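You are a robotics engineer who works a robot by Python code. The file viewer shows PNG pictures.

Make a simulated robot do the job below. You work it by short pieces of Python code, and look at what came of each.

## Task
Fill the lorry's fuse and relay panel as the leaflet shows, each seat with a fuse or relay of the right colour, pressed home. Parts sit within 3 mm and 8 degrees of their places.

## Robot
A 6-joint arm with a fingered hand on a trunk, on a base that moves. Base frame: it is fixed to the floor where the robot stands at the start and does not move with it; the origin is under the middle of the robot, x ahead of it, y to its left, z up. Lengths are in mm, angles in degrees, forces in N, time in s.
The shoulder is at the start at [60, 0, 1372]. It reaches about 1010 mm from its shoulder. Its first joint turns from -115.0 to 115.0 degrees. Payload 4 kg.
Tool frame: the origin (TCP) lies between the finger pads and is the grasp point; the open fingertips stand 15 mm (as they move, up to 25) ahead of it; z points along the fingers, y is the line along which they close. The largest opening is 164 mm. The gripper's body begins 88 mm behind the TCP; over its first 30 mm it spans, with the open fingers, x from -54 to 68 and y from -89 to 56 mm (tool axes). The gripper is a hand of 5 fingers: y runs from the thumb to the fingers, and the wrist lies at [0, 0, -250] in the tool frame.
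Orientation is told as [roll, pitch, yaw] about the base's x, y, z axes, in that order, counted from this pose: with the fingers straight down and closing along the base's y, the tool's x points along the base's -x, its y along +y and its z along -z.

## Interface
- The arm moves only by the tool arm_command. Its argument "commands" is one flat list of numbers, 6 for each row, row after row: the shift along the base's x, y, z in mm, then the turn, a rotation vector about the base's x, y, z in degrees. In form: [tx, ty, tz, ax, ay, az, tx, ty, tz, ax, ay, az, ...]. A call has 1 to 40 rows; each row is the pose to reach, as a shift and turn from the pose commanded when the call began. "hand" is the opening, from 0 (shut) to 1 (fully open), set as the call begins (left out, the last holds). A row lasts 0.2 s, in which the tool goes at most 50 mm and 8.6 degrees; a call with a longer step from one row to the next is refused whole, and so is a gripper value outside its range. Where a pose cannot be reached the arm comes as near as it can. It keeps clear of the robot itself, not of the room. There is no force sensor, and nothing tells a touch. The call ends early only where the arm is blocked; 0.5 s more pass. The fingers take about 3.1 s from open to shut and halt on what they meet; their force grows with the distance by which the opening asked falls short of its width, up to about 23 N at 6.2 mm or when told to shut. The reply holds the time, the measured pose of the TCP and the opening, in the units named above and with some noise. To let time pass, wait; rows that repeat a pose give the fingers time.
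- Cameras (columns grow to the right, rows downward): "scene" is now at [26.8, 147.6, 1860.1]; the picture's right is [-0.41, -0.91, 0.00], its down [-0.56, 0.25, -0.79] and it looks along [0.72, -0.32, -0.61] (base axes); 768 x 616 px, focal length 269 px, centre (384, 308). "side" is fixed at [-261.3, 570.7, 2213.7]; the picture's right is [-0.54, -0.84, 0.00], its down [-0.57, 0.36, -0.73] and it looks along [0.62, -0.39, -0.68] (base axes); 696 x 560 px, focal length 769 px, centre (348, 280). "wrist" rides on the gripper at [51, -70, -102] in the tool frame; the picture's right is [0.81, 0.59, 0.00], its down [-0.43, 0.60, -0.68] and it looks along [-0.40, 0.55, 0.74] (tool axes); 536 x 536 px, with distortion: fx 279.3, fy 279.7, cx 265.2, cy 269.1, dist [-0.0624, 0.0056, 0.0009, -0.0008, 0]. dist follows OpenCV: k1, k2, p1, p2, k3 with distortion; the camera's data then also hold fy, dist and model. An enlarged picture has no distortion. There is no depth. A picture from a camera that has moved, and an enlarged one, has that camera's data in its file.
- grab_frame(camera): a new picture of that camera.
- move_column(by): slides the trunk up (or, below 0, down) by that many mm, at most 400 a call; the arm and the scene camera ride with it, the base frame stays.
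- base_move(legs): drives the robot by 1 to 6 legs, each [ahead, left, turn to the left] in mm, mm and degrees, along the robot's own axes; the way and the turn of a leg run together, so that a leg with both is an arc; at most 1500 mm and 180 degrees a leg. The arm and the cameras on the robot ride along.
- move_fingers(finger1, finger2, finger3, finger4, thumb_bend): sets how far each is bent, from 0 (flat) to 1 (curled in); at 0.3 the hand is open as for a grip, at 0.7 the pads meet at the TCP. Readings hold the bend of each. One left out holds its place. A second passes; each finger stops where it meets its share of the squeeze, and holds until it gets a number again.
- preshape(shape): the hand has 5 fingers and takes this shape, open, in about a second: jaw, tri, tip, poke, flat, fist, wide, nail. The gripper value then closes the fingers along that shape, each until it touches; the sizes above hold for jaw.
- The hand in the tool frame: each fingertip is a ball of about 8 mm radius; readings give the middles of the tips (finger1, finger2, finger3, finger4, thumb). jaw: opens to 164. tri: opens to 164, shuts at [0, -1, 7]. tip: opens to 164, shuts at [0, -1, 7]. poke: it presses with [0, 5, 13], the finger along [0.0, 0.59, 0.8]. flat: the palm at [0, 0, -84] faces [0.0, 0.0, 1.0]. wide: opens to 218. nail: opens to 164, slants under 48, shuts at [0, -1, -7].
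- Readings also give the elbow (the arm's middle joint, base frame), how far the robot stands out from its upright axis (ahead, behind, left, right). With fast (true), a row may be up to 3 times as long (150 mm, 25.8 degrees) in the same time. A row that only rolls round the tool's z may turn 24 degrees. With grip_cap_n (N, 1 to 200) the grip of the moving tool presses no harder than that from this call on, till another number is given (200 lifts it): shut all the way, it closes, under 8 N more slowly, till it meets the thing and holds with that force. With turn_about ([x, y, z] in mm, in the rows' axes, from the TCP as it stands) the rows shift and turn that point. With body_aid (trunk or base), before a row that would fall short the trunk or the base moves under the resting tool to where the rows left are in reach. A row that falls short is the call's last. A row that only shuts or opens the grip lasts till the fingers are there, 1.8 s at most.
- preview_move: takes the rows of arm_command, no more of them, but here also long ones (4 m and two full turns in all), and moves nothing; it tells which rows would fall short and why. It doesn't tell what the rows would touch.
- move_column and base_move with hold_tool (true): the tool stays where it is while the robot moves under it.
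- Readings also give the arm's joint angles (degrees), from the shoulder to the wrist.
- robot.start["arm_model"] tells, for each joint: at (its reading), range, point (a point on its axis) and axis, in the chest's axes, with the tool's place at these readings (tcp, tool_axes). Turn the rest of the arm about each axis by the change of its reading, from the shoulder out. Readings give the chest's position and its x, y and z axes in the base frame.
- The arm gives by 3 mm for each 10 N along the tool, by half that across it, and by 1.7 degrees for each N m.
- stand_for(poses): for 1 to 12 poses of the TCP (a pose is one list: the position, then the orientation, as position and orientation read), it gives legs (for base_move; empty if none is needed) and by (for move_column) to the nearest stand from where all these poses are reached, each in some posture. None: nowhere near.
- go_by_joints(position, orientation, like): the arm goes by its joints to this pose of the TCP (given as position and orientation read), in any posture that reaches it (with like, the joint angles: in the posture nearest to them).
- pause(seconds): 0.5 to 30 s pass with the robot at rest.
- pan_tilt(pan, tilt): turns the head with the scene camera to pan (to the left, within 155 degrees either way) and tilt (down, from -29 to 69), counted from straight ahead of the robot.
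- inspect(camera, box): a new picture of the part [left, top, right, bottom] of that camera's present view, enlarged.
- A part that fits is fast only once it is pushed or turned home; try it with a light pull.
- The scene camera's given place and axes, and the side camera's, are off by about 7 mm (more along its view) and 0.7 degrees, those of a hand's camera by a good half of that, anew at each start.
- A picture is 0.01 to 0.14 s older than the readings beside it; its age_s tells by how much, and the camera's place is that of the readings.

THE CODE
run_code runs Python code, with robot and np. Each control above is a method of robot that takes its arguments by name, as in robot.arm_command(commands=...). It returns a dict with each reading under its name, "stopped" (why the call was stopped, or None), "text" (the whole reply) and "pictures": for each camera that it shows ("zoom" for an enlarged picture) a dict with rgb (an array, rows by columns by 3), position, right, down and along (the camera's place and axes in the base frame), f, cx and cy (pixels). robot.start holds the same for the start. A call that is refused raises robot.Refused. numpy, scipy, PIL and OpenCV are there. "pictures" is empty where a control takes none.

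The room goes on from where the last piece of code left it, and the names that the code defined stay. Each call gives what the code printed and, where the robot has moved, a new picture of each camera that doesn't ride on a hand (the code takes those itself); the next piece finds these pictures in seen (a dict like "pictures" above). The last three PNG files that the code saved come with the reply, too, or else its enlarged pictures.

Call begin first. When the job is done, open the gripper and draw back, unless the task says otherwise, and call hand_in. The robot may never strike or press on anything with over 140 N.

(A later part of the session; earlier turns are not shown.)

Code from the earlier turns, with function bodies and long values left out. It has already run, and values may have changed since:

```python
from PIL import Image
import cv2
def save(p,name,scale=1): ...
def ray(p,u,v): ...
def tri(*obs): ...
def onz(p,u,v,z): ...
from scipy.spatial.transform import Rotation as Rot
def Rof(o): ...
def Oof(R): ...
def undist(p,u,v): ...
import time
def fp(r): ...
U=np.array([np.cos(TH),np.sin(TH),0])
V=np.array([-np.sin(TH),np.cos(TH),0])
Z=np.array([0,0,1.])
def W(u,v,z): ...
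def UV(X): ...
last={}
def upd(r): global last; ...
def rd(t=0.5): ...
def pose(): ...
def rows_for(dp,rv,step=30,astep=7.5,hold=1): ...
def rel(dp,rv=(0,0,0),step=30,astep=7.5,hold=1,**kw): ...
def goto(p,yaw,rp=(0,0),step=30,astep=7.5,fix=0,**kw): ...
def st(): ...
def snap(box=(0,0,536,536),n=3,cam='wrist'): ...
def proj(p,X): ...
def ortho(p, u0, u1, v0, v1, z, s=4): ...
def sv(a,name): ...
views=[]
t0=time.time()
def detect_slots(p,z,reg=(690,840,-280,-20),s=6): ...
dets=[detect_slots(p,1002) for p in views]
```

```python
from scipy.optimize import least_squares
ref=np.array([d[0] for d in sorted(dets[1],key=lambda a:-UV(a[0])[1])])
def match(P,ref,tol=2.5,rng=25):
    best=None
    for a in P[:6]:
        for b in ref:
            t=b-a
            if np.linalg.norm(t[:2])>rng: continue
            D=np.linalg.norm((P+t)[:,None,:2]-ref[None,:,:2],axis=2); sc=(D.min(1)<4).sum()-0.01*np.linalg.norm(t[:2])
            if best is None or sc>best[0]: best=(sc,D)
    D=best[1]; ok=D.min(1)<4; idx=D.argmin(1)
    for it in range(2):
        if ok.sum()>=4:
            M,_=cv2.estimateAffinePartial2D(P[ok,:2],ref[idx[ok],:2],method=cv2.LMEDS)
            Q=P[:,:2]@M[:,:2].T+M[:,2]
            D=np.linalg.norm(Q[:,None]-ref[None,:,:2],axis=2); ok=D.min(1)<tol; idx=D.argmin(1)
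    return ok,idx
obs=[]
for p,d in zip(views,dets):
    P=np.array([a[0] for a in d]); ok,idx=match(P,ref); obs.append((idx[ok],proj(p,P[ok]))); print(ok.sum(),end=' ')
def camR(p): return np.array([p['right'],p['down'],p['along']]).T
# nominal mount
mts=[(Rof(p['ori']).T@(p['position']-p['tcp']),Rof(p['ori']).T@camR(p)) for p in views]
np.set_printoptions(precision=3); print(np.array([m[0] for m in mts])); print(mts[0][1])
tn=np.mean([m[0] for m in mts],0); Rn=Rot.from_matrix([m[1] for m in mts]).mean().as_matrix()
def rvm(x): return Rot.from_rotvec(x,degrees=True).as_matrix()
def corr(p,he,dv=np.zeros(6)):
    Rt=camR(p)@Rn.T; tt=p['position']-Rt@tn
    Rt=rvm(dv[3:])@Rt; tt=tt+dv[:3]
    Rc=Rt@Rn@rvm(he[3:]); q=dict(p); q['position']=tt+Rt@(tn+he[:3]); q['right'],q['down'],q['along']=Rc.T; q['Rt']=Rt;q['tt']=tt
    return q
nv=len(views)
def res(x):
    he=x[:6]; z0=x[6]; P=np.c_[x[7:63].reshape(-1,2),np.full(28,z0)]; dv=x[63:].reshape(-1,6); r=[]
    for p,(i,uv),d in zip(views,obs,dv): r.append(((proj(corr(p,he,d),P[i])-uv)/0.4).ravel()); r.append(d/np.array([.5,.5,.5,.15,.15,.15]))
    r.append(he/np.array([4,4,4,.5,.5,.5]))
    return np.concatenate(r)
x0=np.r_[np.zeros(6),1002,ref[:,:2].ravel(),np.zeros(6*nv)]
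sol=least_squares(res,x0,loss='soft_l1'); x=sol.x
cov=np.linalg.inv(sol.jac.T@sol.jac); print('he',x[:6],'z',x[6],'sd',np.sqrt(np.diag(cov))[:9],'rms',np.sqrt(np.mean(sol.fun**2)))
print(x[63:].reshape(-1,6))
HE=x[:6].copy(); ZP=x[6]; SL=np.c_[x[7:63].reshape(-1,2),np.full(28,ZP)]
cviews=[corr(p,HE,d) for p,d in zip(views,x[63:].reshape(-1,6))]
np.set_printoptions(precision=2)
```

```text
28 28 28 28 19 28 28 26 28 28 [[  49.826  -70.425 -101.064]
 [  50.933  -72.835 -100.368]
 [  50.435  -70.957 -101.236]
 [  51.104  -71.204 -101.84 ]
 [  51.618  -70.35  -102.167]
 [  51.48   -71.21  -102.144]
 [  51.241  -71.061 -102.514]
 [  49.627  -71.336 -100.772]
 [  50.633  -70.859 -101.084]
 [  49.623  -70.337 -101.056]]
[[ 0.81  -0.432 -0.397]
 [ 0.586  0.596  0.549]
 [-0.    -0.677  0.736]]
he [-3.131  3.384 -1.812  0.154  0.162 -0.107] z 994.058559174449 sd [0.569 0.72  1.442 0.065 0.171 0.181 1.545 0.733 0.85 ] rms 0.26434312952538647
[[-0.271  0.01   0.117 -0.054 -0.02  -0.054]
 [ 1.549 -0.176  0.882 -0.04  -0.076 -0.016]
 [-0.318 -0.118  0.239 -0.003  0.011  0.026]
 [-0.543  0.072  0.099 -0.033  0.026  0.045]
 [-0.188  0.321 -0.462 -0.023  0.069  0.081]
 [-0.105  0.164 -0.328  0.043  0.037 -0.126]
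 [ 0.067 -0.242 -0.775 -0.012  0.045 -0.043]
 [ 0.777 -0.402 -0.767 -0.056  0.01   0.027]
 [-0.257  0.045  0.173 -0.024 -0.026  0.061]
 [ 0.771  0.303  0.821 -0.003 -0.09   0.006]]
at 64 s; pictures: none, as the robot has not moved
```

```python
Q=np.array([UV(s) for s in SL]); isF=Q[:,0]<Q[:,0].min()+36
Fs=SL[isF]; Rs=SL[~isF]
Fs=Fs[np.argsort(-Fs@V)].reshape(6,2,3); Rs=Rs[np.argsort(-Rs@V)].reshape(4,4,3)
Fc=Fs.mean(1); d=Fc[0]-Fc[-1]; print('fuse pitch',np.linalg.norm(d)/5,'angle',np.degrees(np.arctan2(d[1],d[0]))-90)
d2=Rs.mean(1)[0]-Rs.mean(1)[-1]; print('relay pitch',np.linalg.norm(d2)/3,np.degrees(np.arctan2(d2[1],d2[0]))-90)
TH=np.arctan2(d[1]+d2[1],d[0]+d2[0])-np.pi/2; U=np.array([np.cos(TH),np.sin(TH),0]); V=np.array([-np.sin(TH),np.cos(TH),0]); THD=np.degrees(TH)
for s in Fs.reshape(-1,3): print(UV(s))
for s in Rs.reshape(-1,3): print(UV(s))
for p,q in zip(views,cviews): print(q['tt']-p['tcp'], Rot.from_matrix(q['Rt']@Rof(p['ori']).T).as_rotvec(degrees=True))
sv(np.vstack([ortho(p,590,850,-360,20,ZP+3,2.5) for p in (cviews[0],cviews[9])]),'a.png')
```

```text
fuse pitch 34.09323912885004 angle 19.657696107906546
relay pitch 52.14949901787153 19.664883612880004
[ 763.38 -113.43  994.06]
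[ 746.43 -113.43  994.06]
[ 763.39 -147.52  994.06]
[ 746.43 -147.52  994.06]
[ 763.39 -181.61  994.06]
[ 746.41 -181.6   994.06]
[ 763.39 -215.7   994.06]
[ 746.42 -215.7   994.06]
[ 763.39 -249.8   994.06]
[ 746.4  -249.8   994.06]
[ 763.39 -283.9   994.06]
[ 746.4  -283.89  994.06]
[ 802.03 -112.02  994.06]
[ 810.48 -120.47  994.06]
[ 795.11 -120.45  994.06]
[ 802.04 -128.9   994.06]
[ 802.04 -164.17  994.06]
[ 810.48 -172.61  994.06]
[ 795.11 -172.6   994.06]
[ 802.05 -181.03  994.06]
[ 802.04 -216.31  994.06]
[ 810.48 -224.76  994.06]
[ 795.1  -224.74  994.06]
[ 802.05 -233.18  994.06]
[ 802.05 -268.47  994.06]
[ 810.49 -276.92  994.06]
[ 795.11 -276.91  994.06]
[ 802.04 -285.34  994.06]
[ 0.54 -0.36 -0.33] [-0.02  0.03  0.07]
[-0.15 -0.23 -0.17] [ 0.01 -0.1   0.05]
[-0.32 -0.45  0.12] [ 0.   -0.07 -0.1 ]
[-1.01 -0.08  0.42] [-0.07  0.08 -0.09]
[-1.13  0.55  0.18] [-0.09  0.07 -0.04]
[-0.33  0.85  0.64] [ 0.02 -0.01  0.01]
[-0.31  0.39  0.37] [-0.16 -0.03  0.02]
[ 0.76 -1.32 -1.25] [ 0.05 -0.04  0.05]
[-0.31 -0.16 -0.14] [-0.06  0.06  0.04]
[-0.19 -0.47  0.39] [ 0.04 -0.1  -0.06]
at 64 s; pictures: a.png
```

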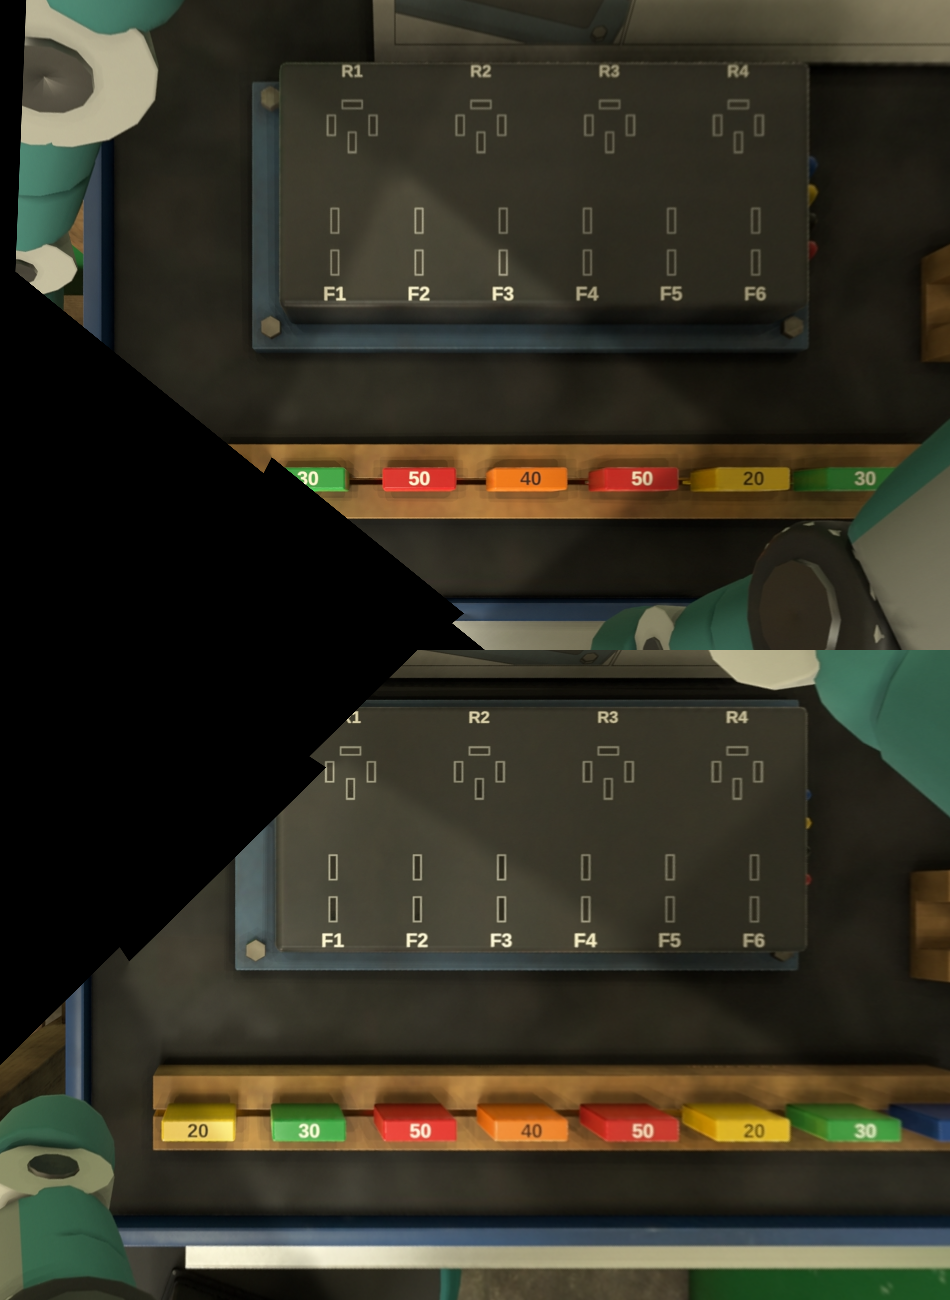

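```python
cen=Fs.reshape(-1,3).mean(0); sc=34/34.093
MOD=np.array([[ (s-cen)@U*sc,(s-cen)@V*sc,0] for s in SL])
def meanpose(p):
    Rt=camR(p)@Rn.T; tt=p['position']-Rt@tn
    Rt2=Rof(p['ori']); return (tt+p['tcp'])/2, Rot.from_matrix([Rt,Rt2]).mean().as_matrix()
tn=np.array([51,-70,-102.]) if False else tn
def corr(p,he,dv=np.zeros(6)):
    tt,Rt=p['mp'] if 'mp' in p else p.setdefault('mp',meanpose(p))
    Rt=rvm(dv[3:])@Rt; tt=tt+dv[:3]
    Rc=Rt@Rn@rvm(he[3:]); q=dict(p); q['position']=tt+Rt@(tn+he[:3]); q['right'],q['down'],q['along']=Rc.T; q['Rt']=Rt;q['tt']=tt
    return q
def res(x):
    he=x[:6]; P=MOD@rvm([0,0,x[9]]).T+x[6:9]; dv=x[10:].reshape(-1,6); r=[]
    for p,(i,uv),d in zip(views,obs,dv): r.append(((proj(corr(p,he,d),P[i])-uv)/0.2).ravel()); r.append(d/np.array([.45,.45,.45,.08,.08,.08]))
    r.append(he/np.array([4,4,4,.5,.5,.5]))
    return np.concatenate(r)
sol=least_squares(res,np.r_[HE,cen,THD,np.zeros(6*nv)],loss='soft_l1'); x=sol.x
cov=np.linalg.inv(sol.jac.T@sol.jac); print('he',x[:6],'cen',x[6:10],'sd',np.sqrt(np.diag(cov))[:10],'rms',np.sqrt(np.mean(sol.fun**2)))
print(x[10:].reshape(-1,6))
HE=x[:6].copy(); CEN=x[6:9].copy(); THD=x[9]; TH=np.radians(THD); U=np.array([np.cos(TH),np.sin(TH),0]); V=np.array([-np.sin(TH),np.cos(TH),0]); ZP=CEN[2]
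SL=MOD@rvm([0,0,THD]).T+CEN; print(UV(CEN), tn+HE[:3])
cviews=[corr(p,HE,d) for p,d in zip(views,x[10:].reshape(-1,6))]
YA=THD-90
goto(W(700,-200,1150),-110)
rv_=[]
for (u,v,z,yaw) in [(730,-380,1100,YA),(760,-470,1080,YA),(720,-480,1110,YA+60)]:
    goto(W(u,v,z),yaw); rd(); st(); rv_.append(corr(snap(),HE))
sv(np.vstack([ortho(p,720,880,-600,-320,ZP+12,3) for p in rv_]),'a.png')
save(rv_[0],'c.png',0.6)
```

```text
he [-3.23  3.76 -1.27  0.14  0.22 -0.18] cen [777.84  67.19 994.15  19.76] sd [0.35 0.29 1.23 0.03 0.11 0.12 0.28 0.32 1.23 0.16] rms 0.29966279621293784
[[ 0.09 -0.12 -0.2  -0.04 -0.01 -0.  ]
 [ 0.68 -0.1   0.5  -0.02 -0.06  0.02]
 [-0.42 -0.21  0.28  0.02 -0.02 -0.03]
 [-0.52 -0.15  0.24 -0.04  0.05 -0.02]
 [-0.15  0.33 -0.25 -0.05  0.05  0.03]
 [-0.16  0.49 -0.01  0.03  0.01 -0.06]
 [-0.06  0.05 -0.31 -0.03 -0.    0.  ]
 [ 0.97 -0.86 -0.97 -0.03 -0.01  0.04]
 [-0.28  0.08 -0.08 -0.02 -0.    0.05]
 [ 0.61  0.25  0.64  0.01 -0.03 -0.02]]
[ 754.75 -199.76  994.15] [  47.42  -67.3  -102.7 ]
t 69.0 uvz [ 729.21 -380.46 1098.9 ] ori [0.1, 0.3, -70.4] w 108.7 j [5.6, 39.4, 0.0, 97.5, 0.5, 43.1, -25.6] chest [200.7, -58.7, 1371.2]
t 71.5 uvz [ 761.8  -469.85 1081.1 ] ori [-0.1, -0.2, -69.9] w 108.7 j [11.5, 50.1, 0.0, 80.8, -0.1, 49.0, -31.5] chest [201.1, -59.1, 1371.2]
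t 74.0 uvz [ 719.19 -482.59 1109.6 ] ori [0.0, 0.4, -10.2] w 108.7 j [14.7, 43.7, 0.0, 87.8, 0.0, 48.8, -94.3] chest [199.8, -58.4, 1371.4]
at 74 s; pictures: scene, side, a.png, c.png
```

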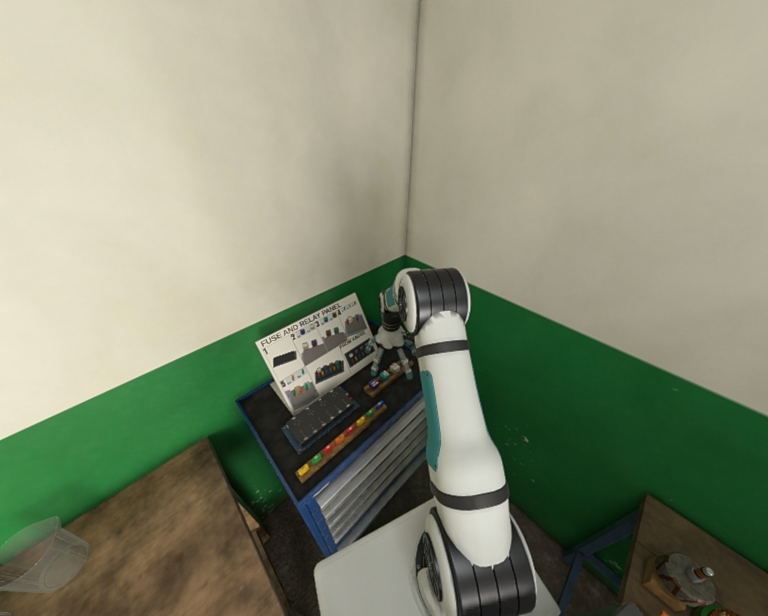

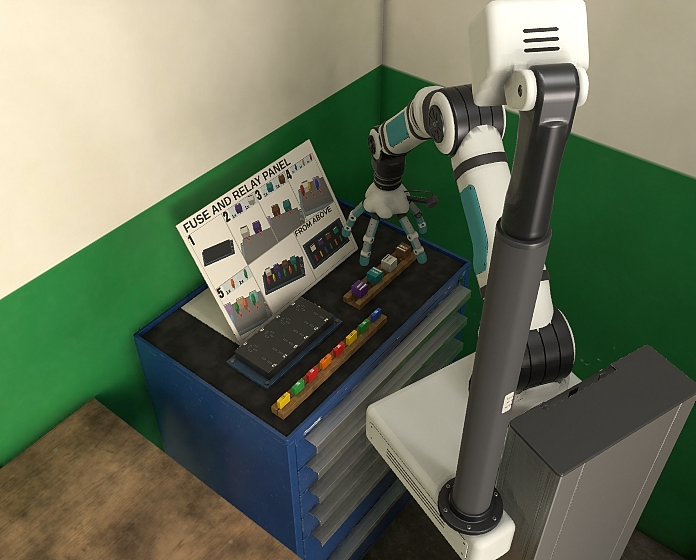

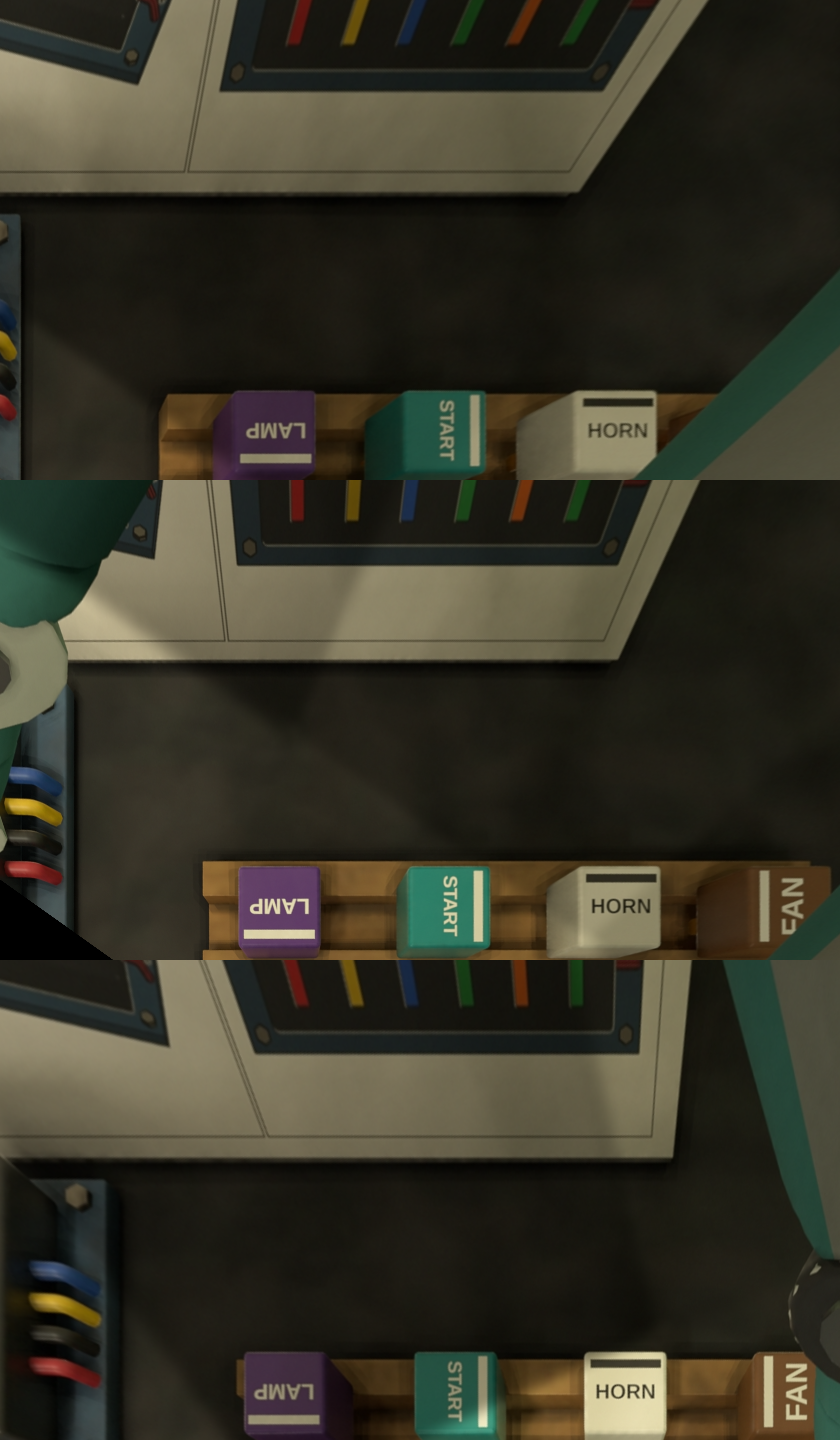

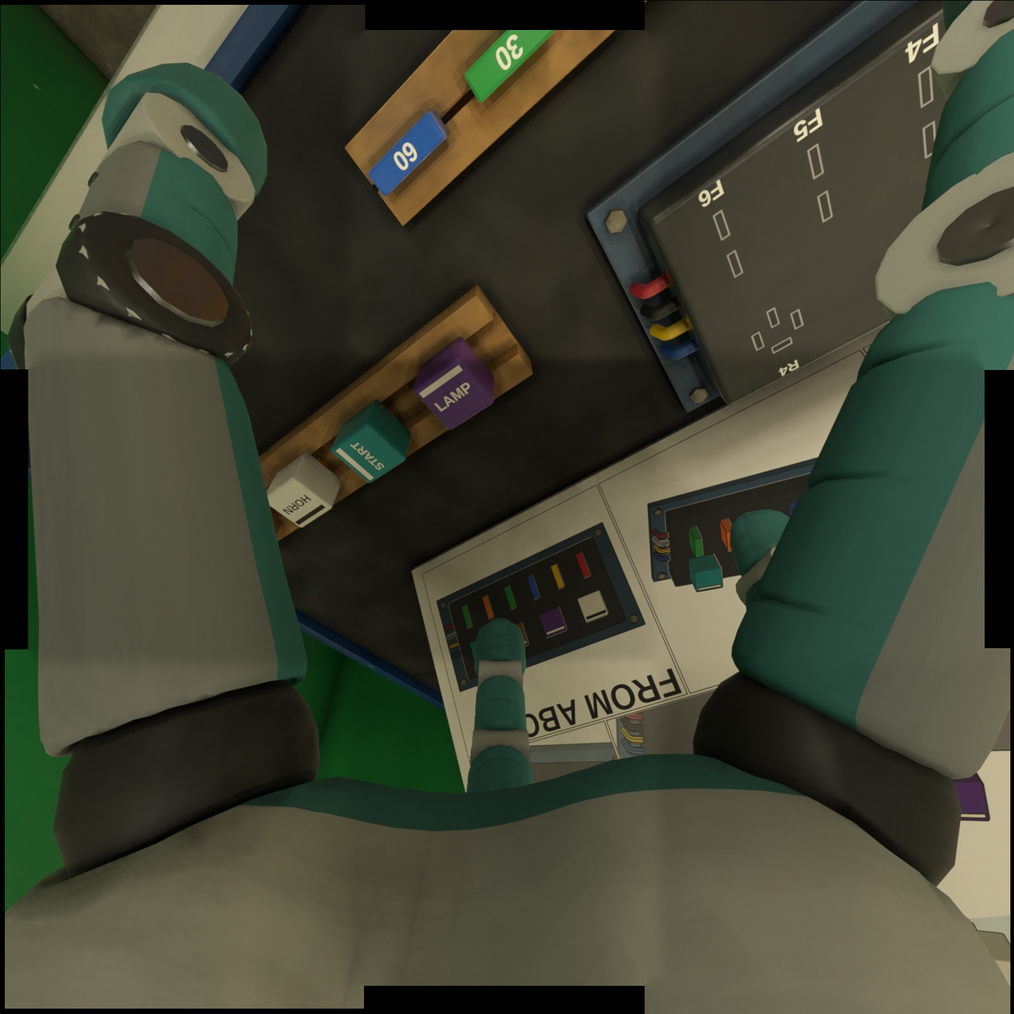

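```python
def tri_o(vs,pts,u1,v1,z,s):
    o=[]
    for p,pt in zip(vs,pts):
        if pt is None: continue
        X=W(u1-pt[1]/s,v1-pt[0]/s,z); o.append((p,*proj(p,X)))
    X,r=tri(*o); return UV(X),r
P={'lampstripe':[(275.5,458.5),(279.5,454.5),(284,459.5)],'hornstripe':[(618,402),(621,398),(625.5,403.5)],'startstripe':[(474.5,430),(478,426),(483,431)],
'leafBR':[(580,192),(618,178),(673,197)],'screwBR':[(601,72),(611,66),(626,74)],'screwBL':[(238,72),(250,67),(263,74)],'rackBL':[(166,394),(203,381),(237,400)],'red':[(296,44),(297,41),(300,46)]}
for k,v in P.items(): print(k,*tri_o(rv_,v,880,-320,ZP+12,3))
sv(np.vstack([ortho(p,700,770,-600,-380,1001,4.5) for p in rv_]),'a.png')
sv(np.vstack([ortho(p,630,690,-380,-20,992,3) for p in [cviews[0],cviews[4],cviews[8],cviews[9],rv_[0]]]),'b.png')
```

```text
lampstripe [ 728.53 -413.06 1002.79] [0.3 0.6 0.4]
hornstripe [ 747.52 -528.78 1003.11] [0.3 0.7 0.5]
startstripe [ 738.19 -480.47 1002.81] [0.3 0.6 0.4]
leafBR [ 847.6  -549.57  966.43] [0.6 1.  0.5]
screwBR [ 865.64 -529.16  996.72] [0.4 0.8 0.5]
screwBL [ 865.59 -402.5   996.65] [0.2 0.6 0.4]
rackBL [ 762.18 -381.86  975.85] [0.2 0.7 0.5]
red [ 866.85 -419.15 1004.78] [0.2 0.6 0.5]
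at 74 s; pictures: a.png, b.png
```

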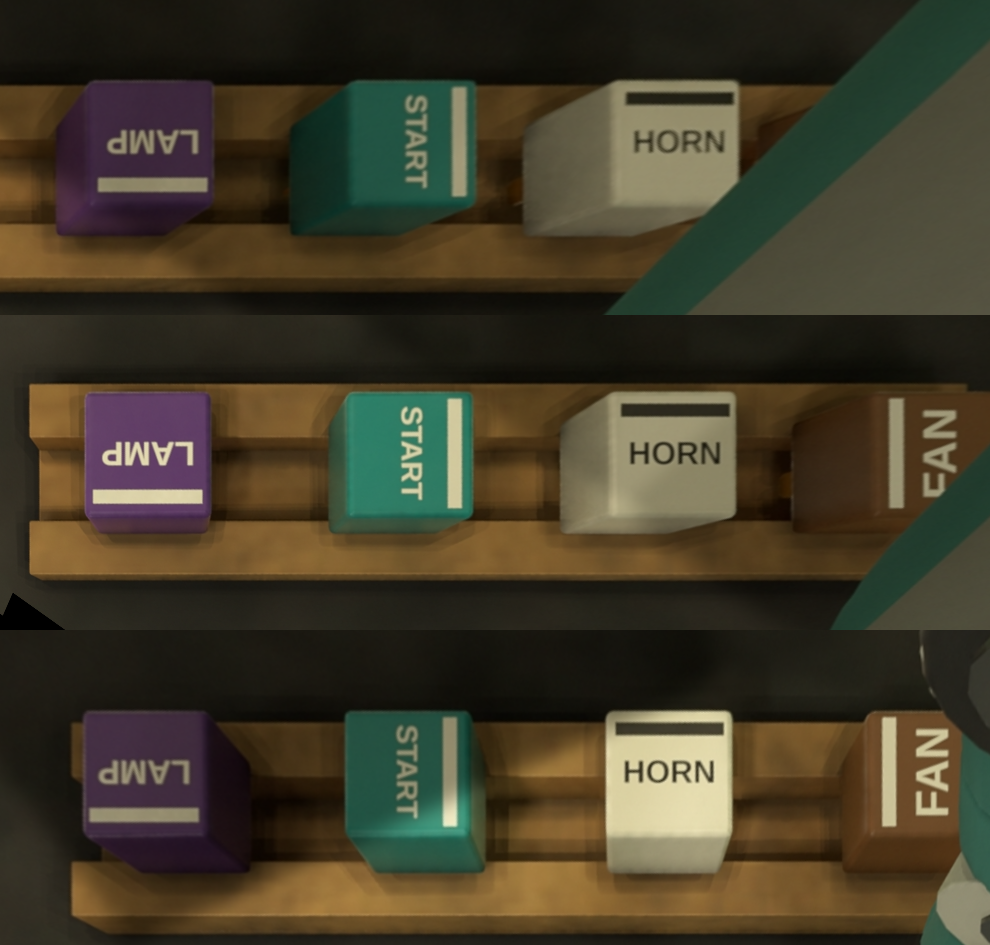

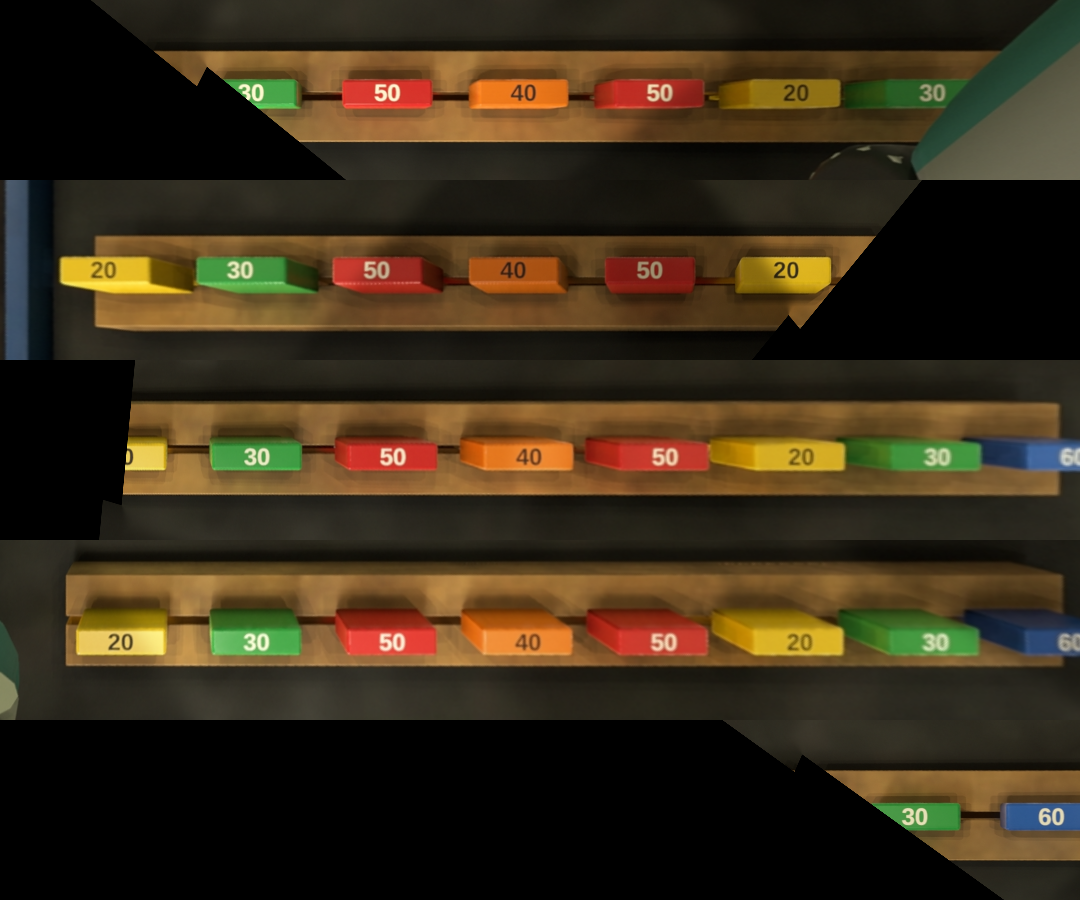

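```python
vs=[cviews[0],cviews[4],cviews[8],cviews[9],rv_[0]]
P={'y1':[None,(103.5,90),None,(120.5,102),None],'g1':[(251,93),(240,90),(257,97),(256.5,102),None],'r1':[(387,93),(376.5,90),(392.5,97),(392,102),None],'o':[(523.5,93),(513,90),(529,97),(528,102),None],'r2':[(659.5,93),(649.5,90),(665,97),(663.5,102),None],'y2':[(796,93),(786,90),(801,97),(799.5,102),None],'g2':[(932,93),None,(937,97),(935,102),(915,97)]}
for k,v in P.items(): print(k,*tri_o(vs,v,690,-20,992,3))
print('rack corner',*tri_o(vs,[None,(95,56),None,(66,35),None],690,-20,992,3))
print('rack corner',*tri_o(vs,[None,None,(1059,43),(1063,35),None],690,-20,992,3))
# overlay the fingertips on a wrist picture
def tool2w(p,x): return p['tt']+np.asarray(x)@p['Rt'].T
def draw_tips(p,r=9):
    im=p['rgb'].copy()
    for t in p['tips']:
        X=tool2w(p,t); d=(X-p['position']); n=d/np.linalg.norm(d); a=np.cross(n,[0,0,1.]);a/=np.linalg.norm(a);b=np.cross(n,a)
        c=X+r*(np.outer(np.cos(np.linspace(0,6.283,60)),a)+np.outer(np.sin(np.linspace(0,6.283,60)),b))
        cv2.polylines(im,[np.round(proj(p,c)).astype(np.int32)],True,(255,0,0),1)
    return im
r=upd(robot.arm_command(commands=[0,0,0,0,0,0]*2,hand=0.25)); rd(2.5); fp(last)
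p=corr(snap((170,130,380,340),1),HE); sv(cv2.resize(draw_tips(p,8),None,fx=2,fy=2),'a.png')
```

```text
y1 [658.68 -60.73 999.61] [0. 0.]
g1 [ 658.64 -104.81  999.67] [0.1 0.1 0.  0.1]
r1 [ 658.64 -148.7   999.52] [0.1 0.  0.  0. ]
o [ 658.64 -192.76  999.61] [0.1 0.  0.  0.1]
r2 [ 658.64 -236.72  999.53] [0.1 0.  0.  0. ]
y2 [ 658.64 -280.75  999.53] [0.1 0.  0.  0. ]
g2 [ 658.36 -325.27  998.89] [0.3 0.2 0.1 0.5]
rack corner [674.5  -39.97 977.9 ] [0. 0.]
rack corner [ 674.95 -387.91  979.43] [0.1 0.1]
41.1 [0.0, 0.6, 0.6, 0.0, 0.6] [[111.0, -34.7, -8.6], [17.4, 23.3, 6.5], [-16.5, 23.1, 7.3], [-113.9, -36.3, -11.2], [-0.6, -28.8, 5.8]] 77.5
at 77 s; pictures: scene, side, a.png
```

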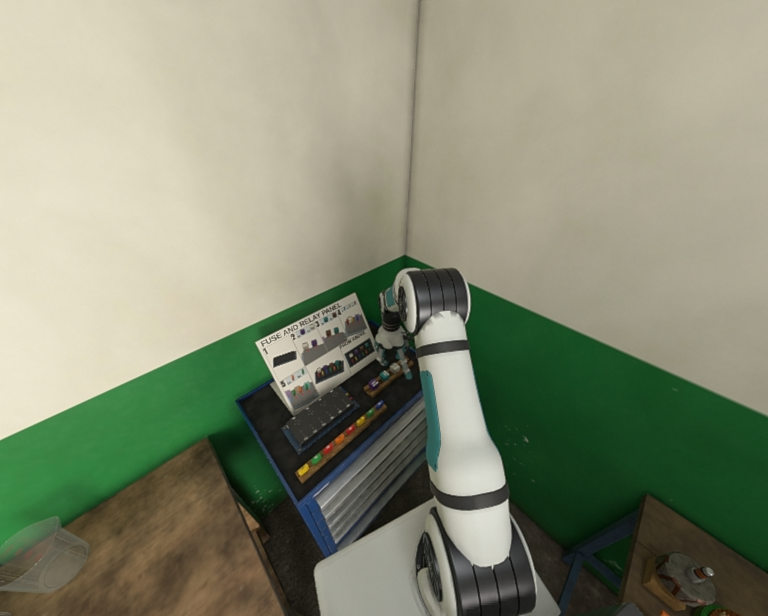

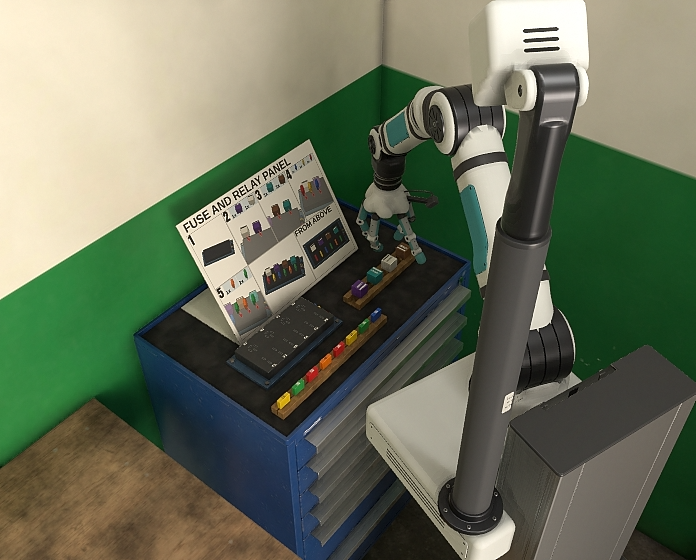

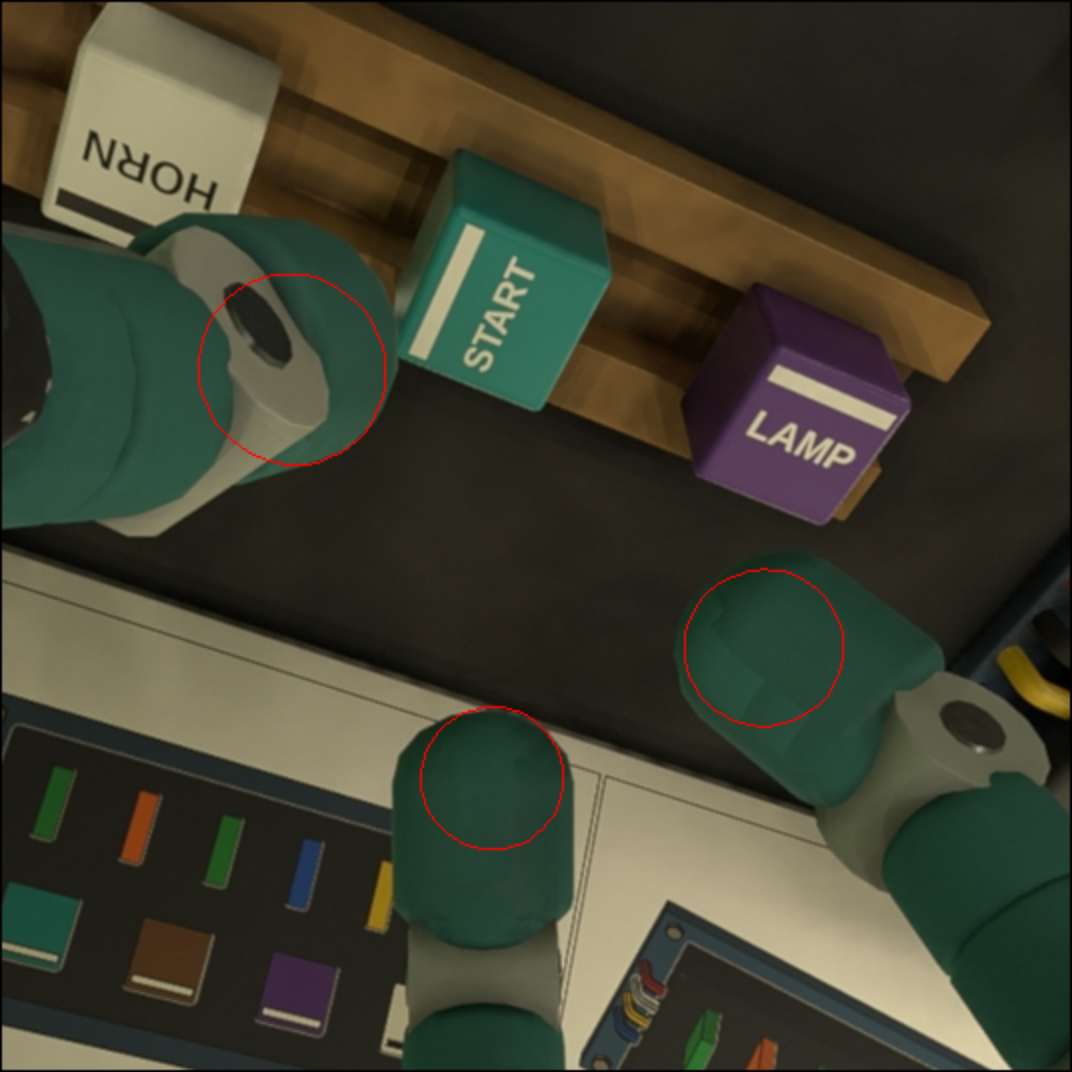

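```python
def boxpts(d): 
    return np.array([[sx*d[0]/2,sy*d[1]/2,-sz*d[2]] for sz in (0,1) for sx,sy in ((1,1),(1,-1),(-1,-1),(-1,1))])
EDG=[(0,1),(1,2),(2,3),(3,0),(4,5),(5,6),(6,7),(7,4),(0,4),(1,5),(2,6),(3,7)]
def draw_box(im,p,c,R,d,col=(255,0,0),k=1):
    P=(proj(p,c+boxpts(d)@R.T)+0.5)*k-0.5
    for a,b in EDG: cv2.line(im,tuple(np.round(P[a]*16).astype(int).tolist()),tuple(np.round(P[b]*16).astype(int).tolist()),col,1,cv2.LINE_AA,4)
    return im
def Rz(a): return rvm([0,0,a])
RELD=(28,28,26); FUSD=(30,9,21.5)
ZR=1002.9; ZF=999.6
RELP={'purple':(738.1,-413.0,180),'teal':(738.1,-471,-90),'white':(738.1,-528.9,0),'brown':(738.1,-586.9,90)}
r=upd(robot.arm_command(commands=[0,0,0,0,0,0]*2,hand=0.33))
c=W(738.1,-528.9,ZR)
goto(c+6*U+Z*70,YA); goto(c+6*U+Z*25,YA,fix=2); rd(); st(); fp(last)
p=corr(snap((170,90,380,300),2),HE); pw0=p
im=draw_box(draw_tips(p,8),p,c,Rz(THD),RELD); sv(im,'a.png')
r=robot.inspect(camera='side',box=[345,205,445,295]); save(r['pictures']['zoom'],'b.png',1.2)
```

```text
t 83.1 uvz [ 744.59 -529.01 1028.1 ] ori [0.2, -0.1, -70.3] w 54.8 j [16.9, 58.4, 0.0, 74.0, 0.1, 47.2, -36.6] chest [200.7, -58.7, 1372.0]
54.8 [0.0, 0.57, 0.57, 0.0, 0.56] [[112.2, -36.0, -10.7], [20.5, 28.3, 6.8], [-21.2, 27.8, 7.4], [-113.9, -36.3, -11.2], [-0.7, -34.9, 6.2]] 83.1
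at 83 s; pictures: scene, side, a.png, b.png
```

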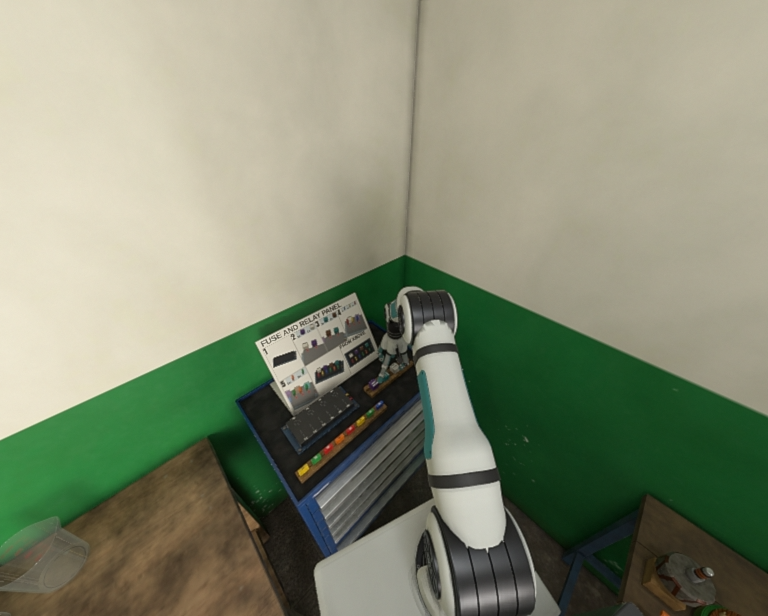

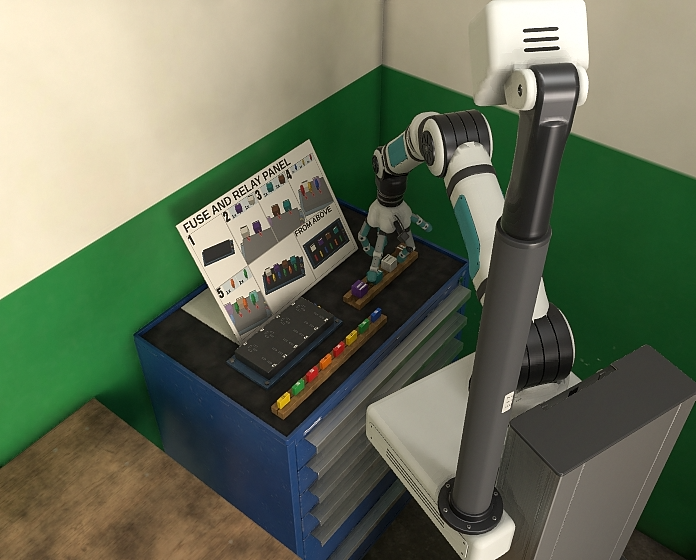

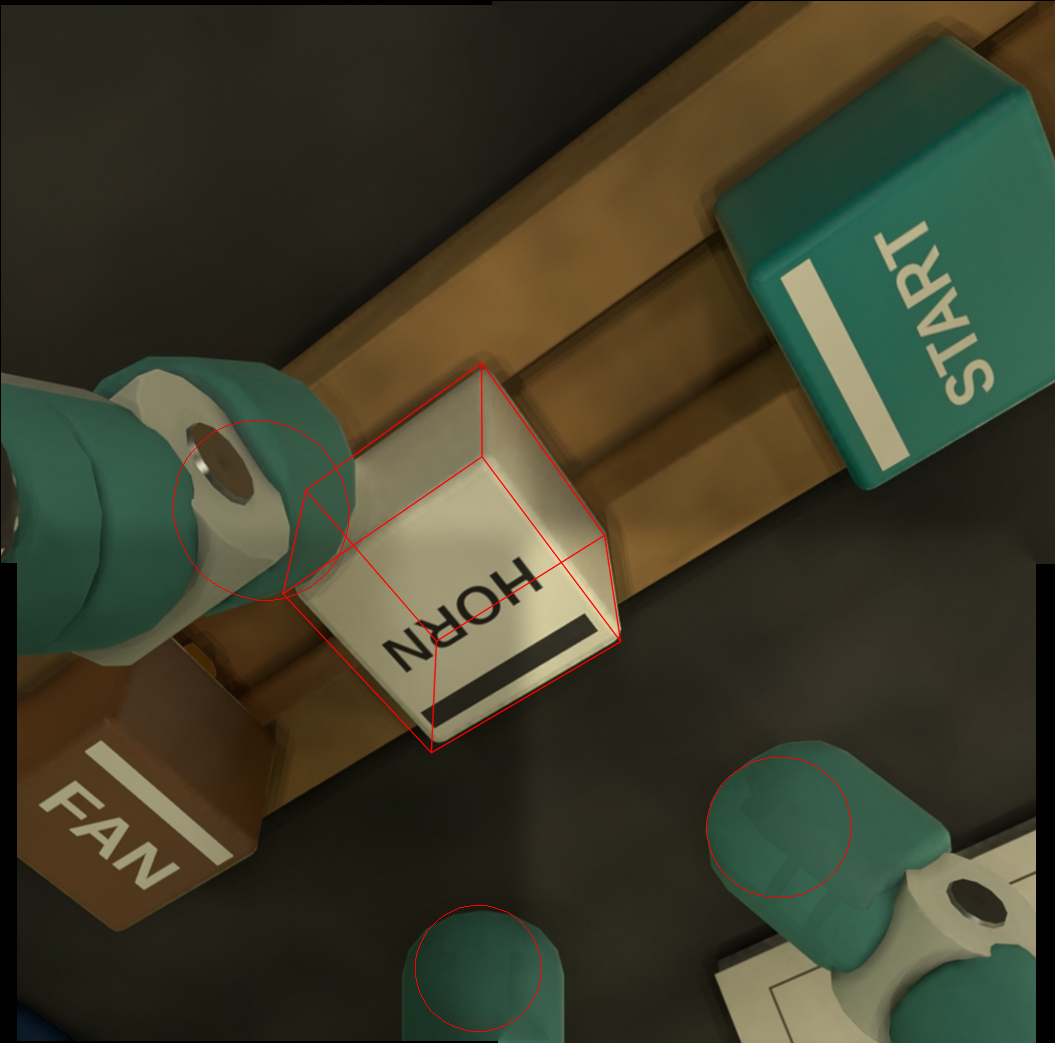

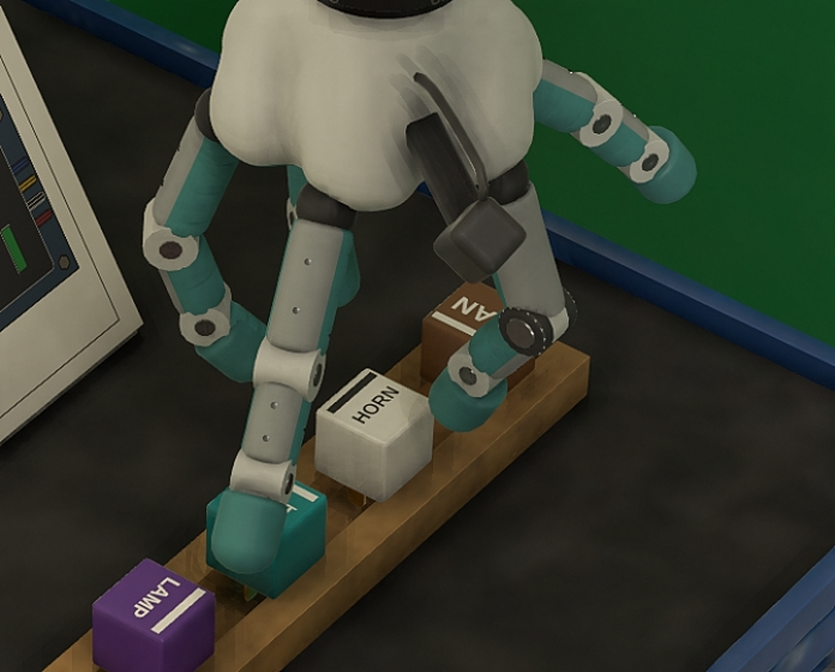

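```python
rel([0,0,-29],step=10); rd(); st()
p=corr(snap((170,130,380,340),2),HE); pw1=p
sv(draw_box(draw_tips(p,8),p,c,Rz(THD),RELD),'a.png')
r=upd(robot.arm_command(commands=[0,0,0,0,0,0]*3,hand=0.10,grip_cap_n=6)); fp(last); rd(1.5); fp(last); st()
p=corr(snap((170,130,380,340),2),HE); pw2=p
sv(draw_box(draw_tips(p,8),p,c,Rz(THD),RELD),'b.png')
r=robot.inspect(camera='side',box=[345,215,445,305]); save(r['pictures']['zoom'],'c.png',1.2)
```

```text
t 84.8 uvz [ 745.61 -528.53  999.7 ] ori [0.2, -0.1, -70.3] w 54.8 j [16.8, 61.6, 0.0, 72.6, 0.1, 45.4, -36.5] chest [200.7, -58.7, 1372.0]
30.3 [0.21, 0.64, 0.64, 0.18, 0.62] [[96.2, -30.5, 1.7], [12.5, 16.5, 6.4], [-11.9, 17.2, 5.5], [-99.2, -32.2, -0.6], [-0.1, -21.9, 6.1]] 86.5
30.4 [0.27, 0.64, 0.64, 0.27, 0.62] [[88.5, -28.7, 5.0], [12.6, 15.4, 6.1], [-11.9, 17.2, 5.5], [-89.4, -28.9, 4.8], [-0.5, -24.4, 5.9]] 88.0
t 88.0 uvz [ 745.13 -528.68 1000.1 ] ori [0.2, -0.2, -70.3] w 30.4 j [16.8, 61.6, 0.0, 72.5, 0.0, 45.5, -36.4] chest [199.6, -59.7, 1371.7]
at 88 s; pictures: scene, side, a.png, b.png, c.png
```

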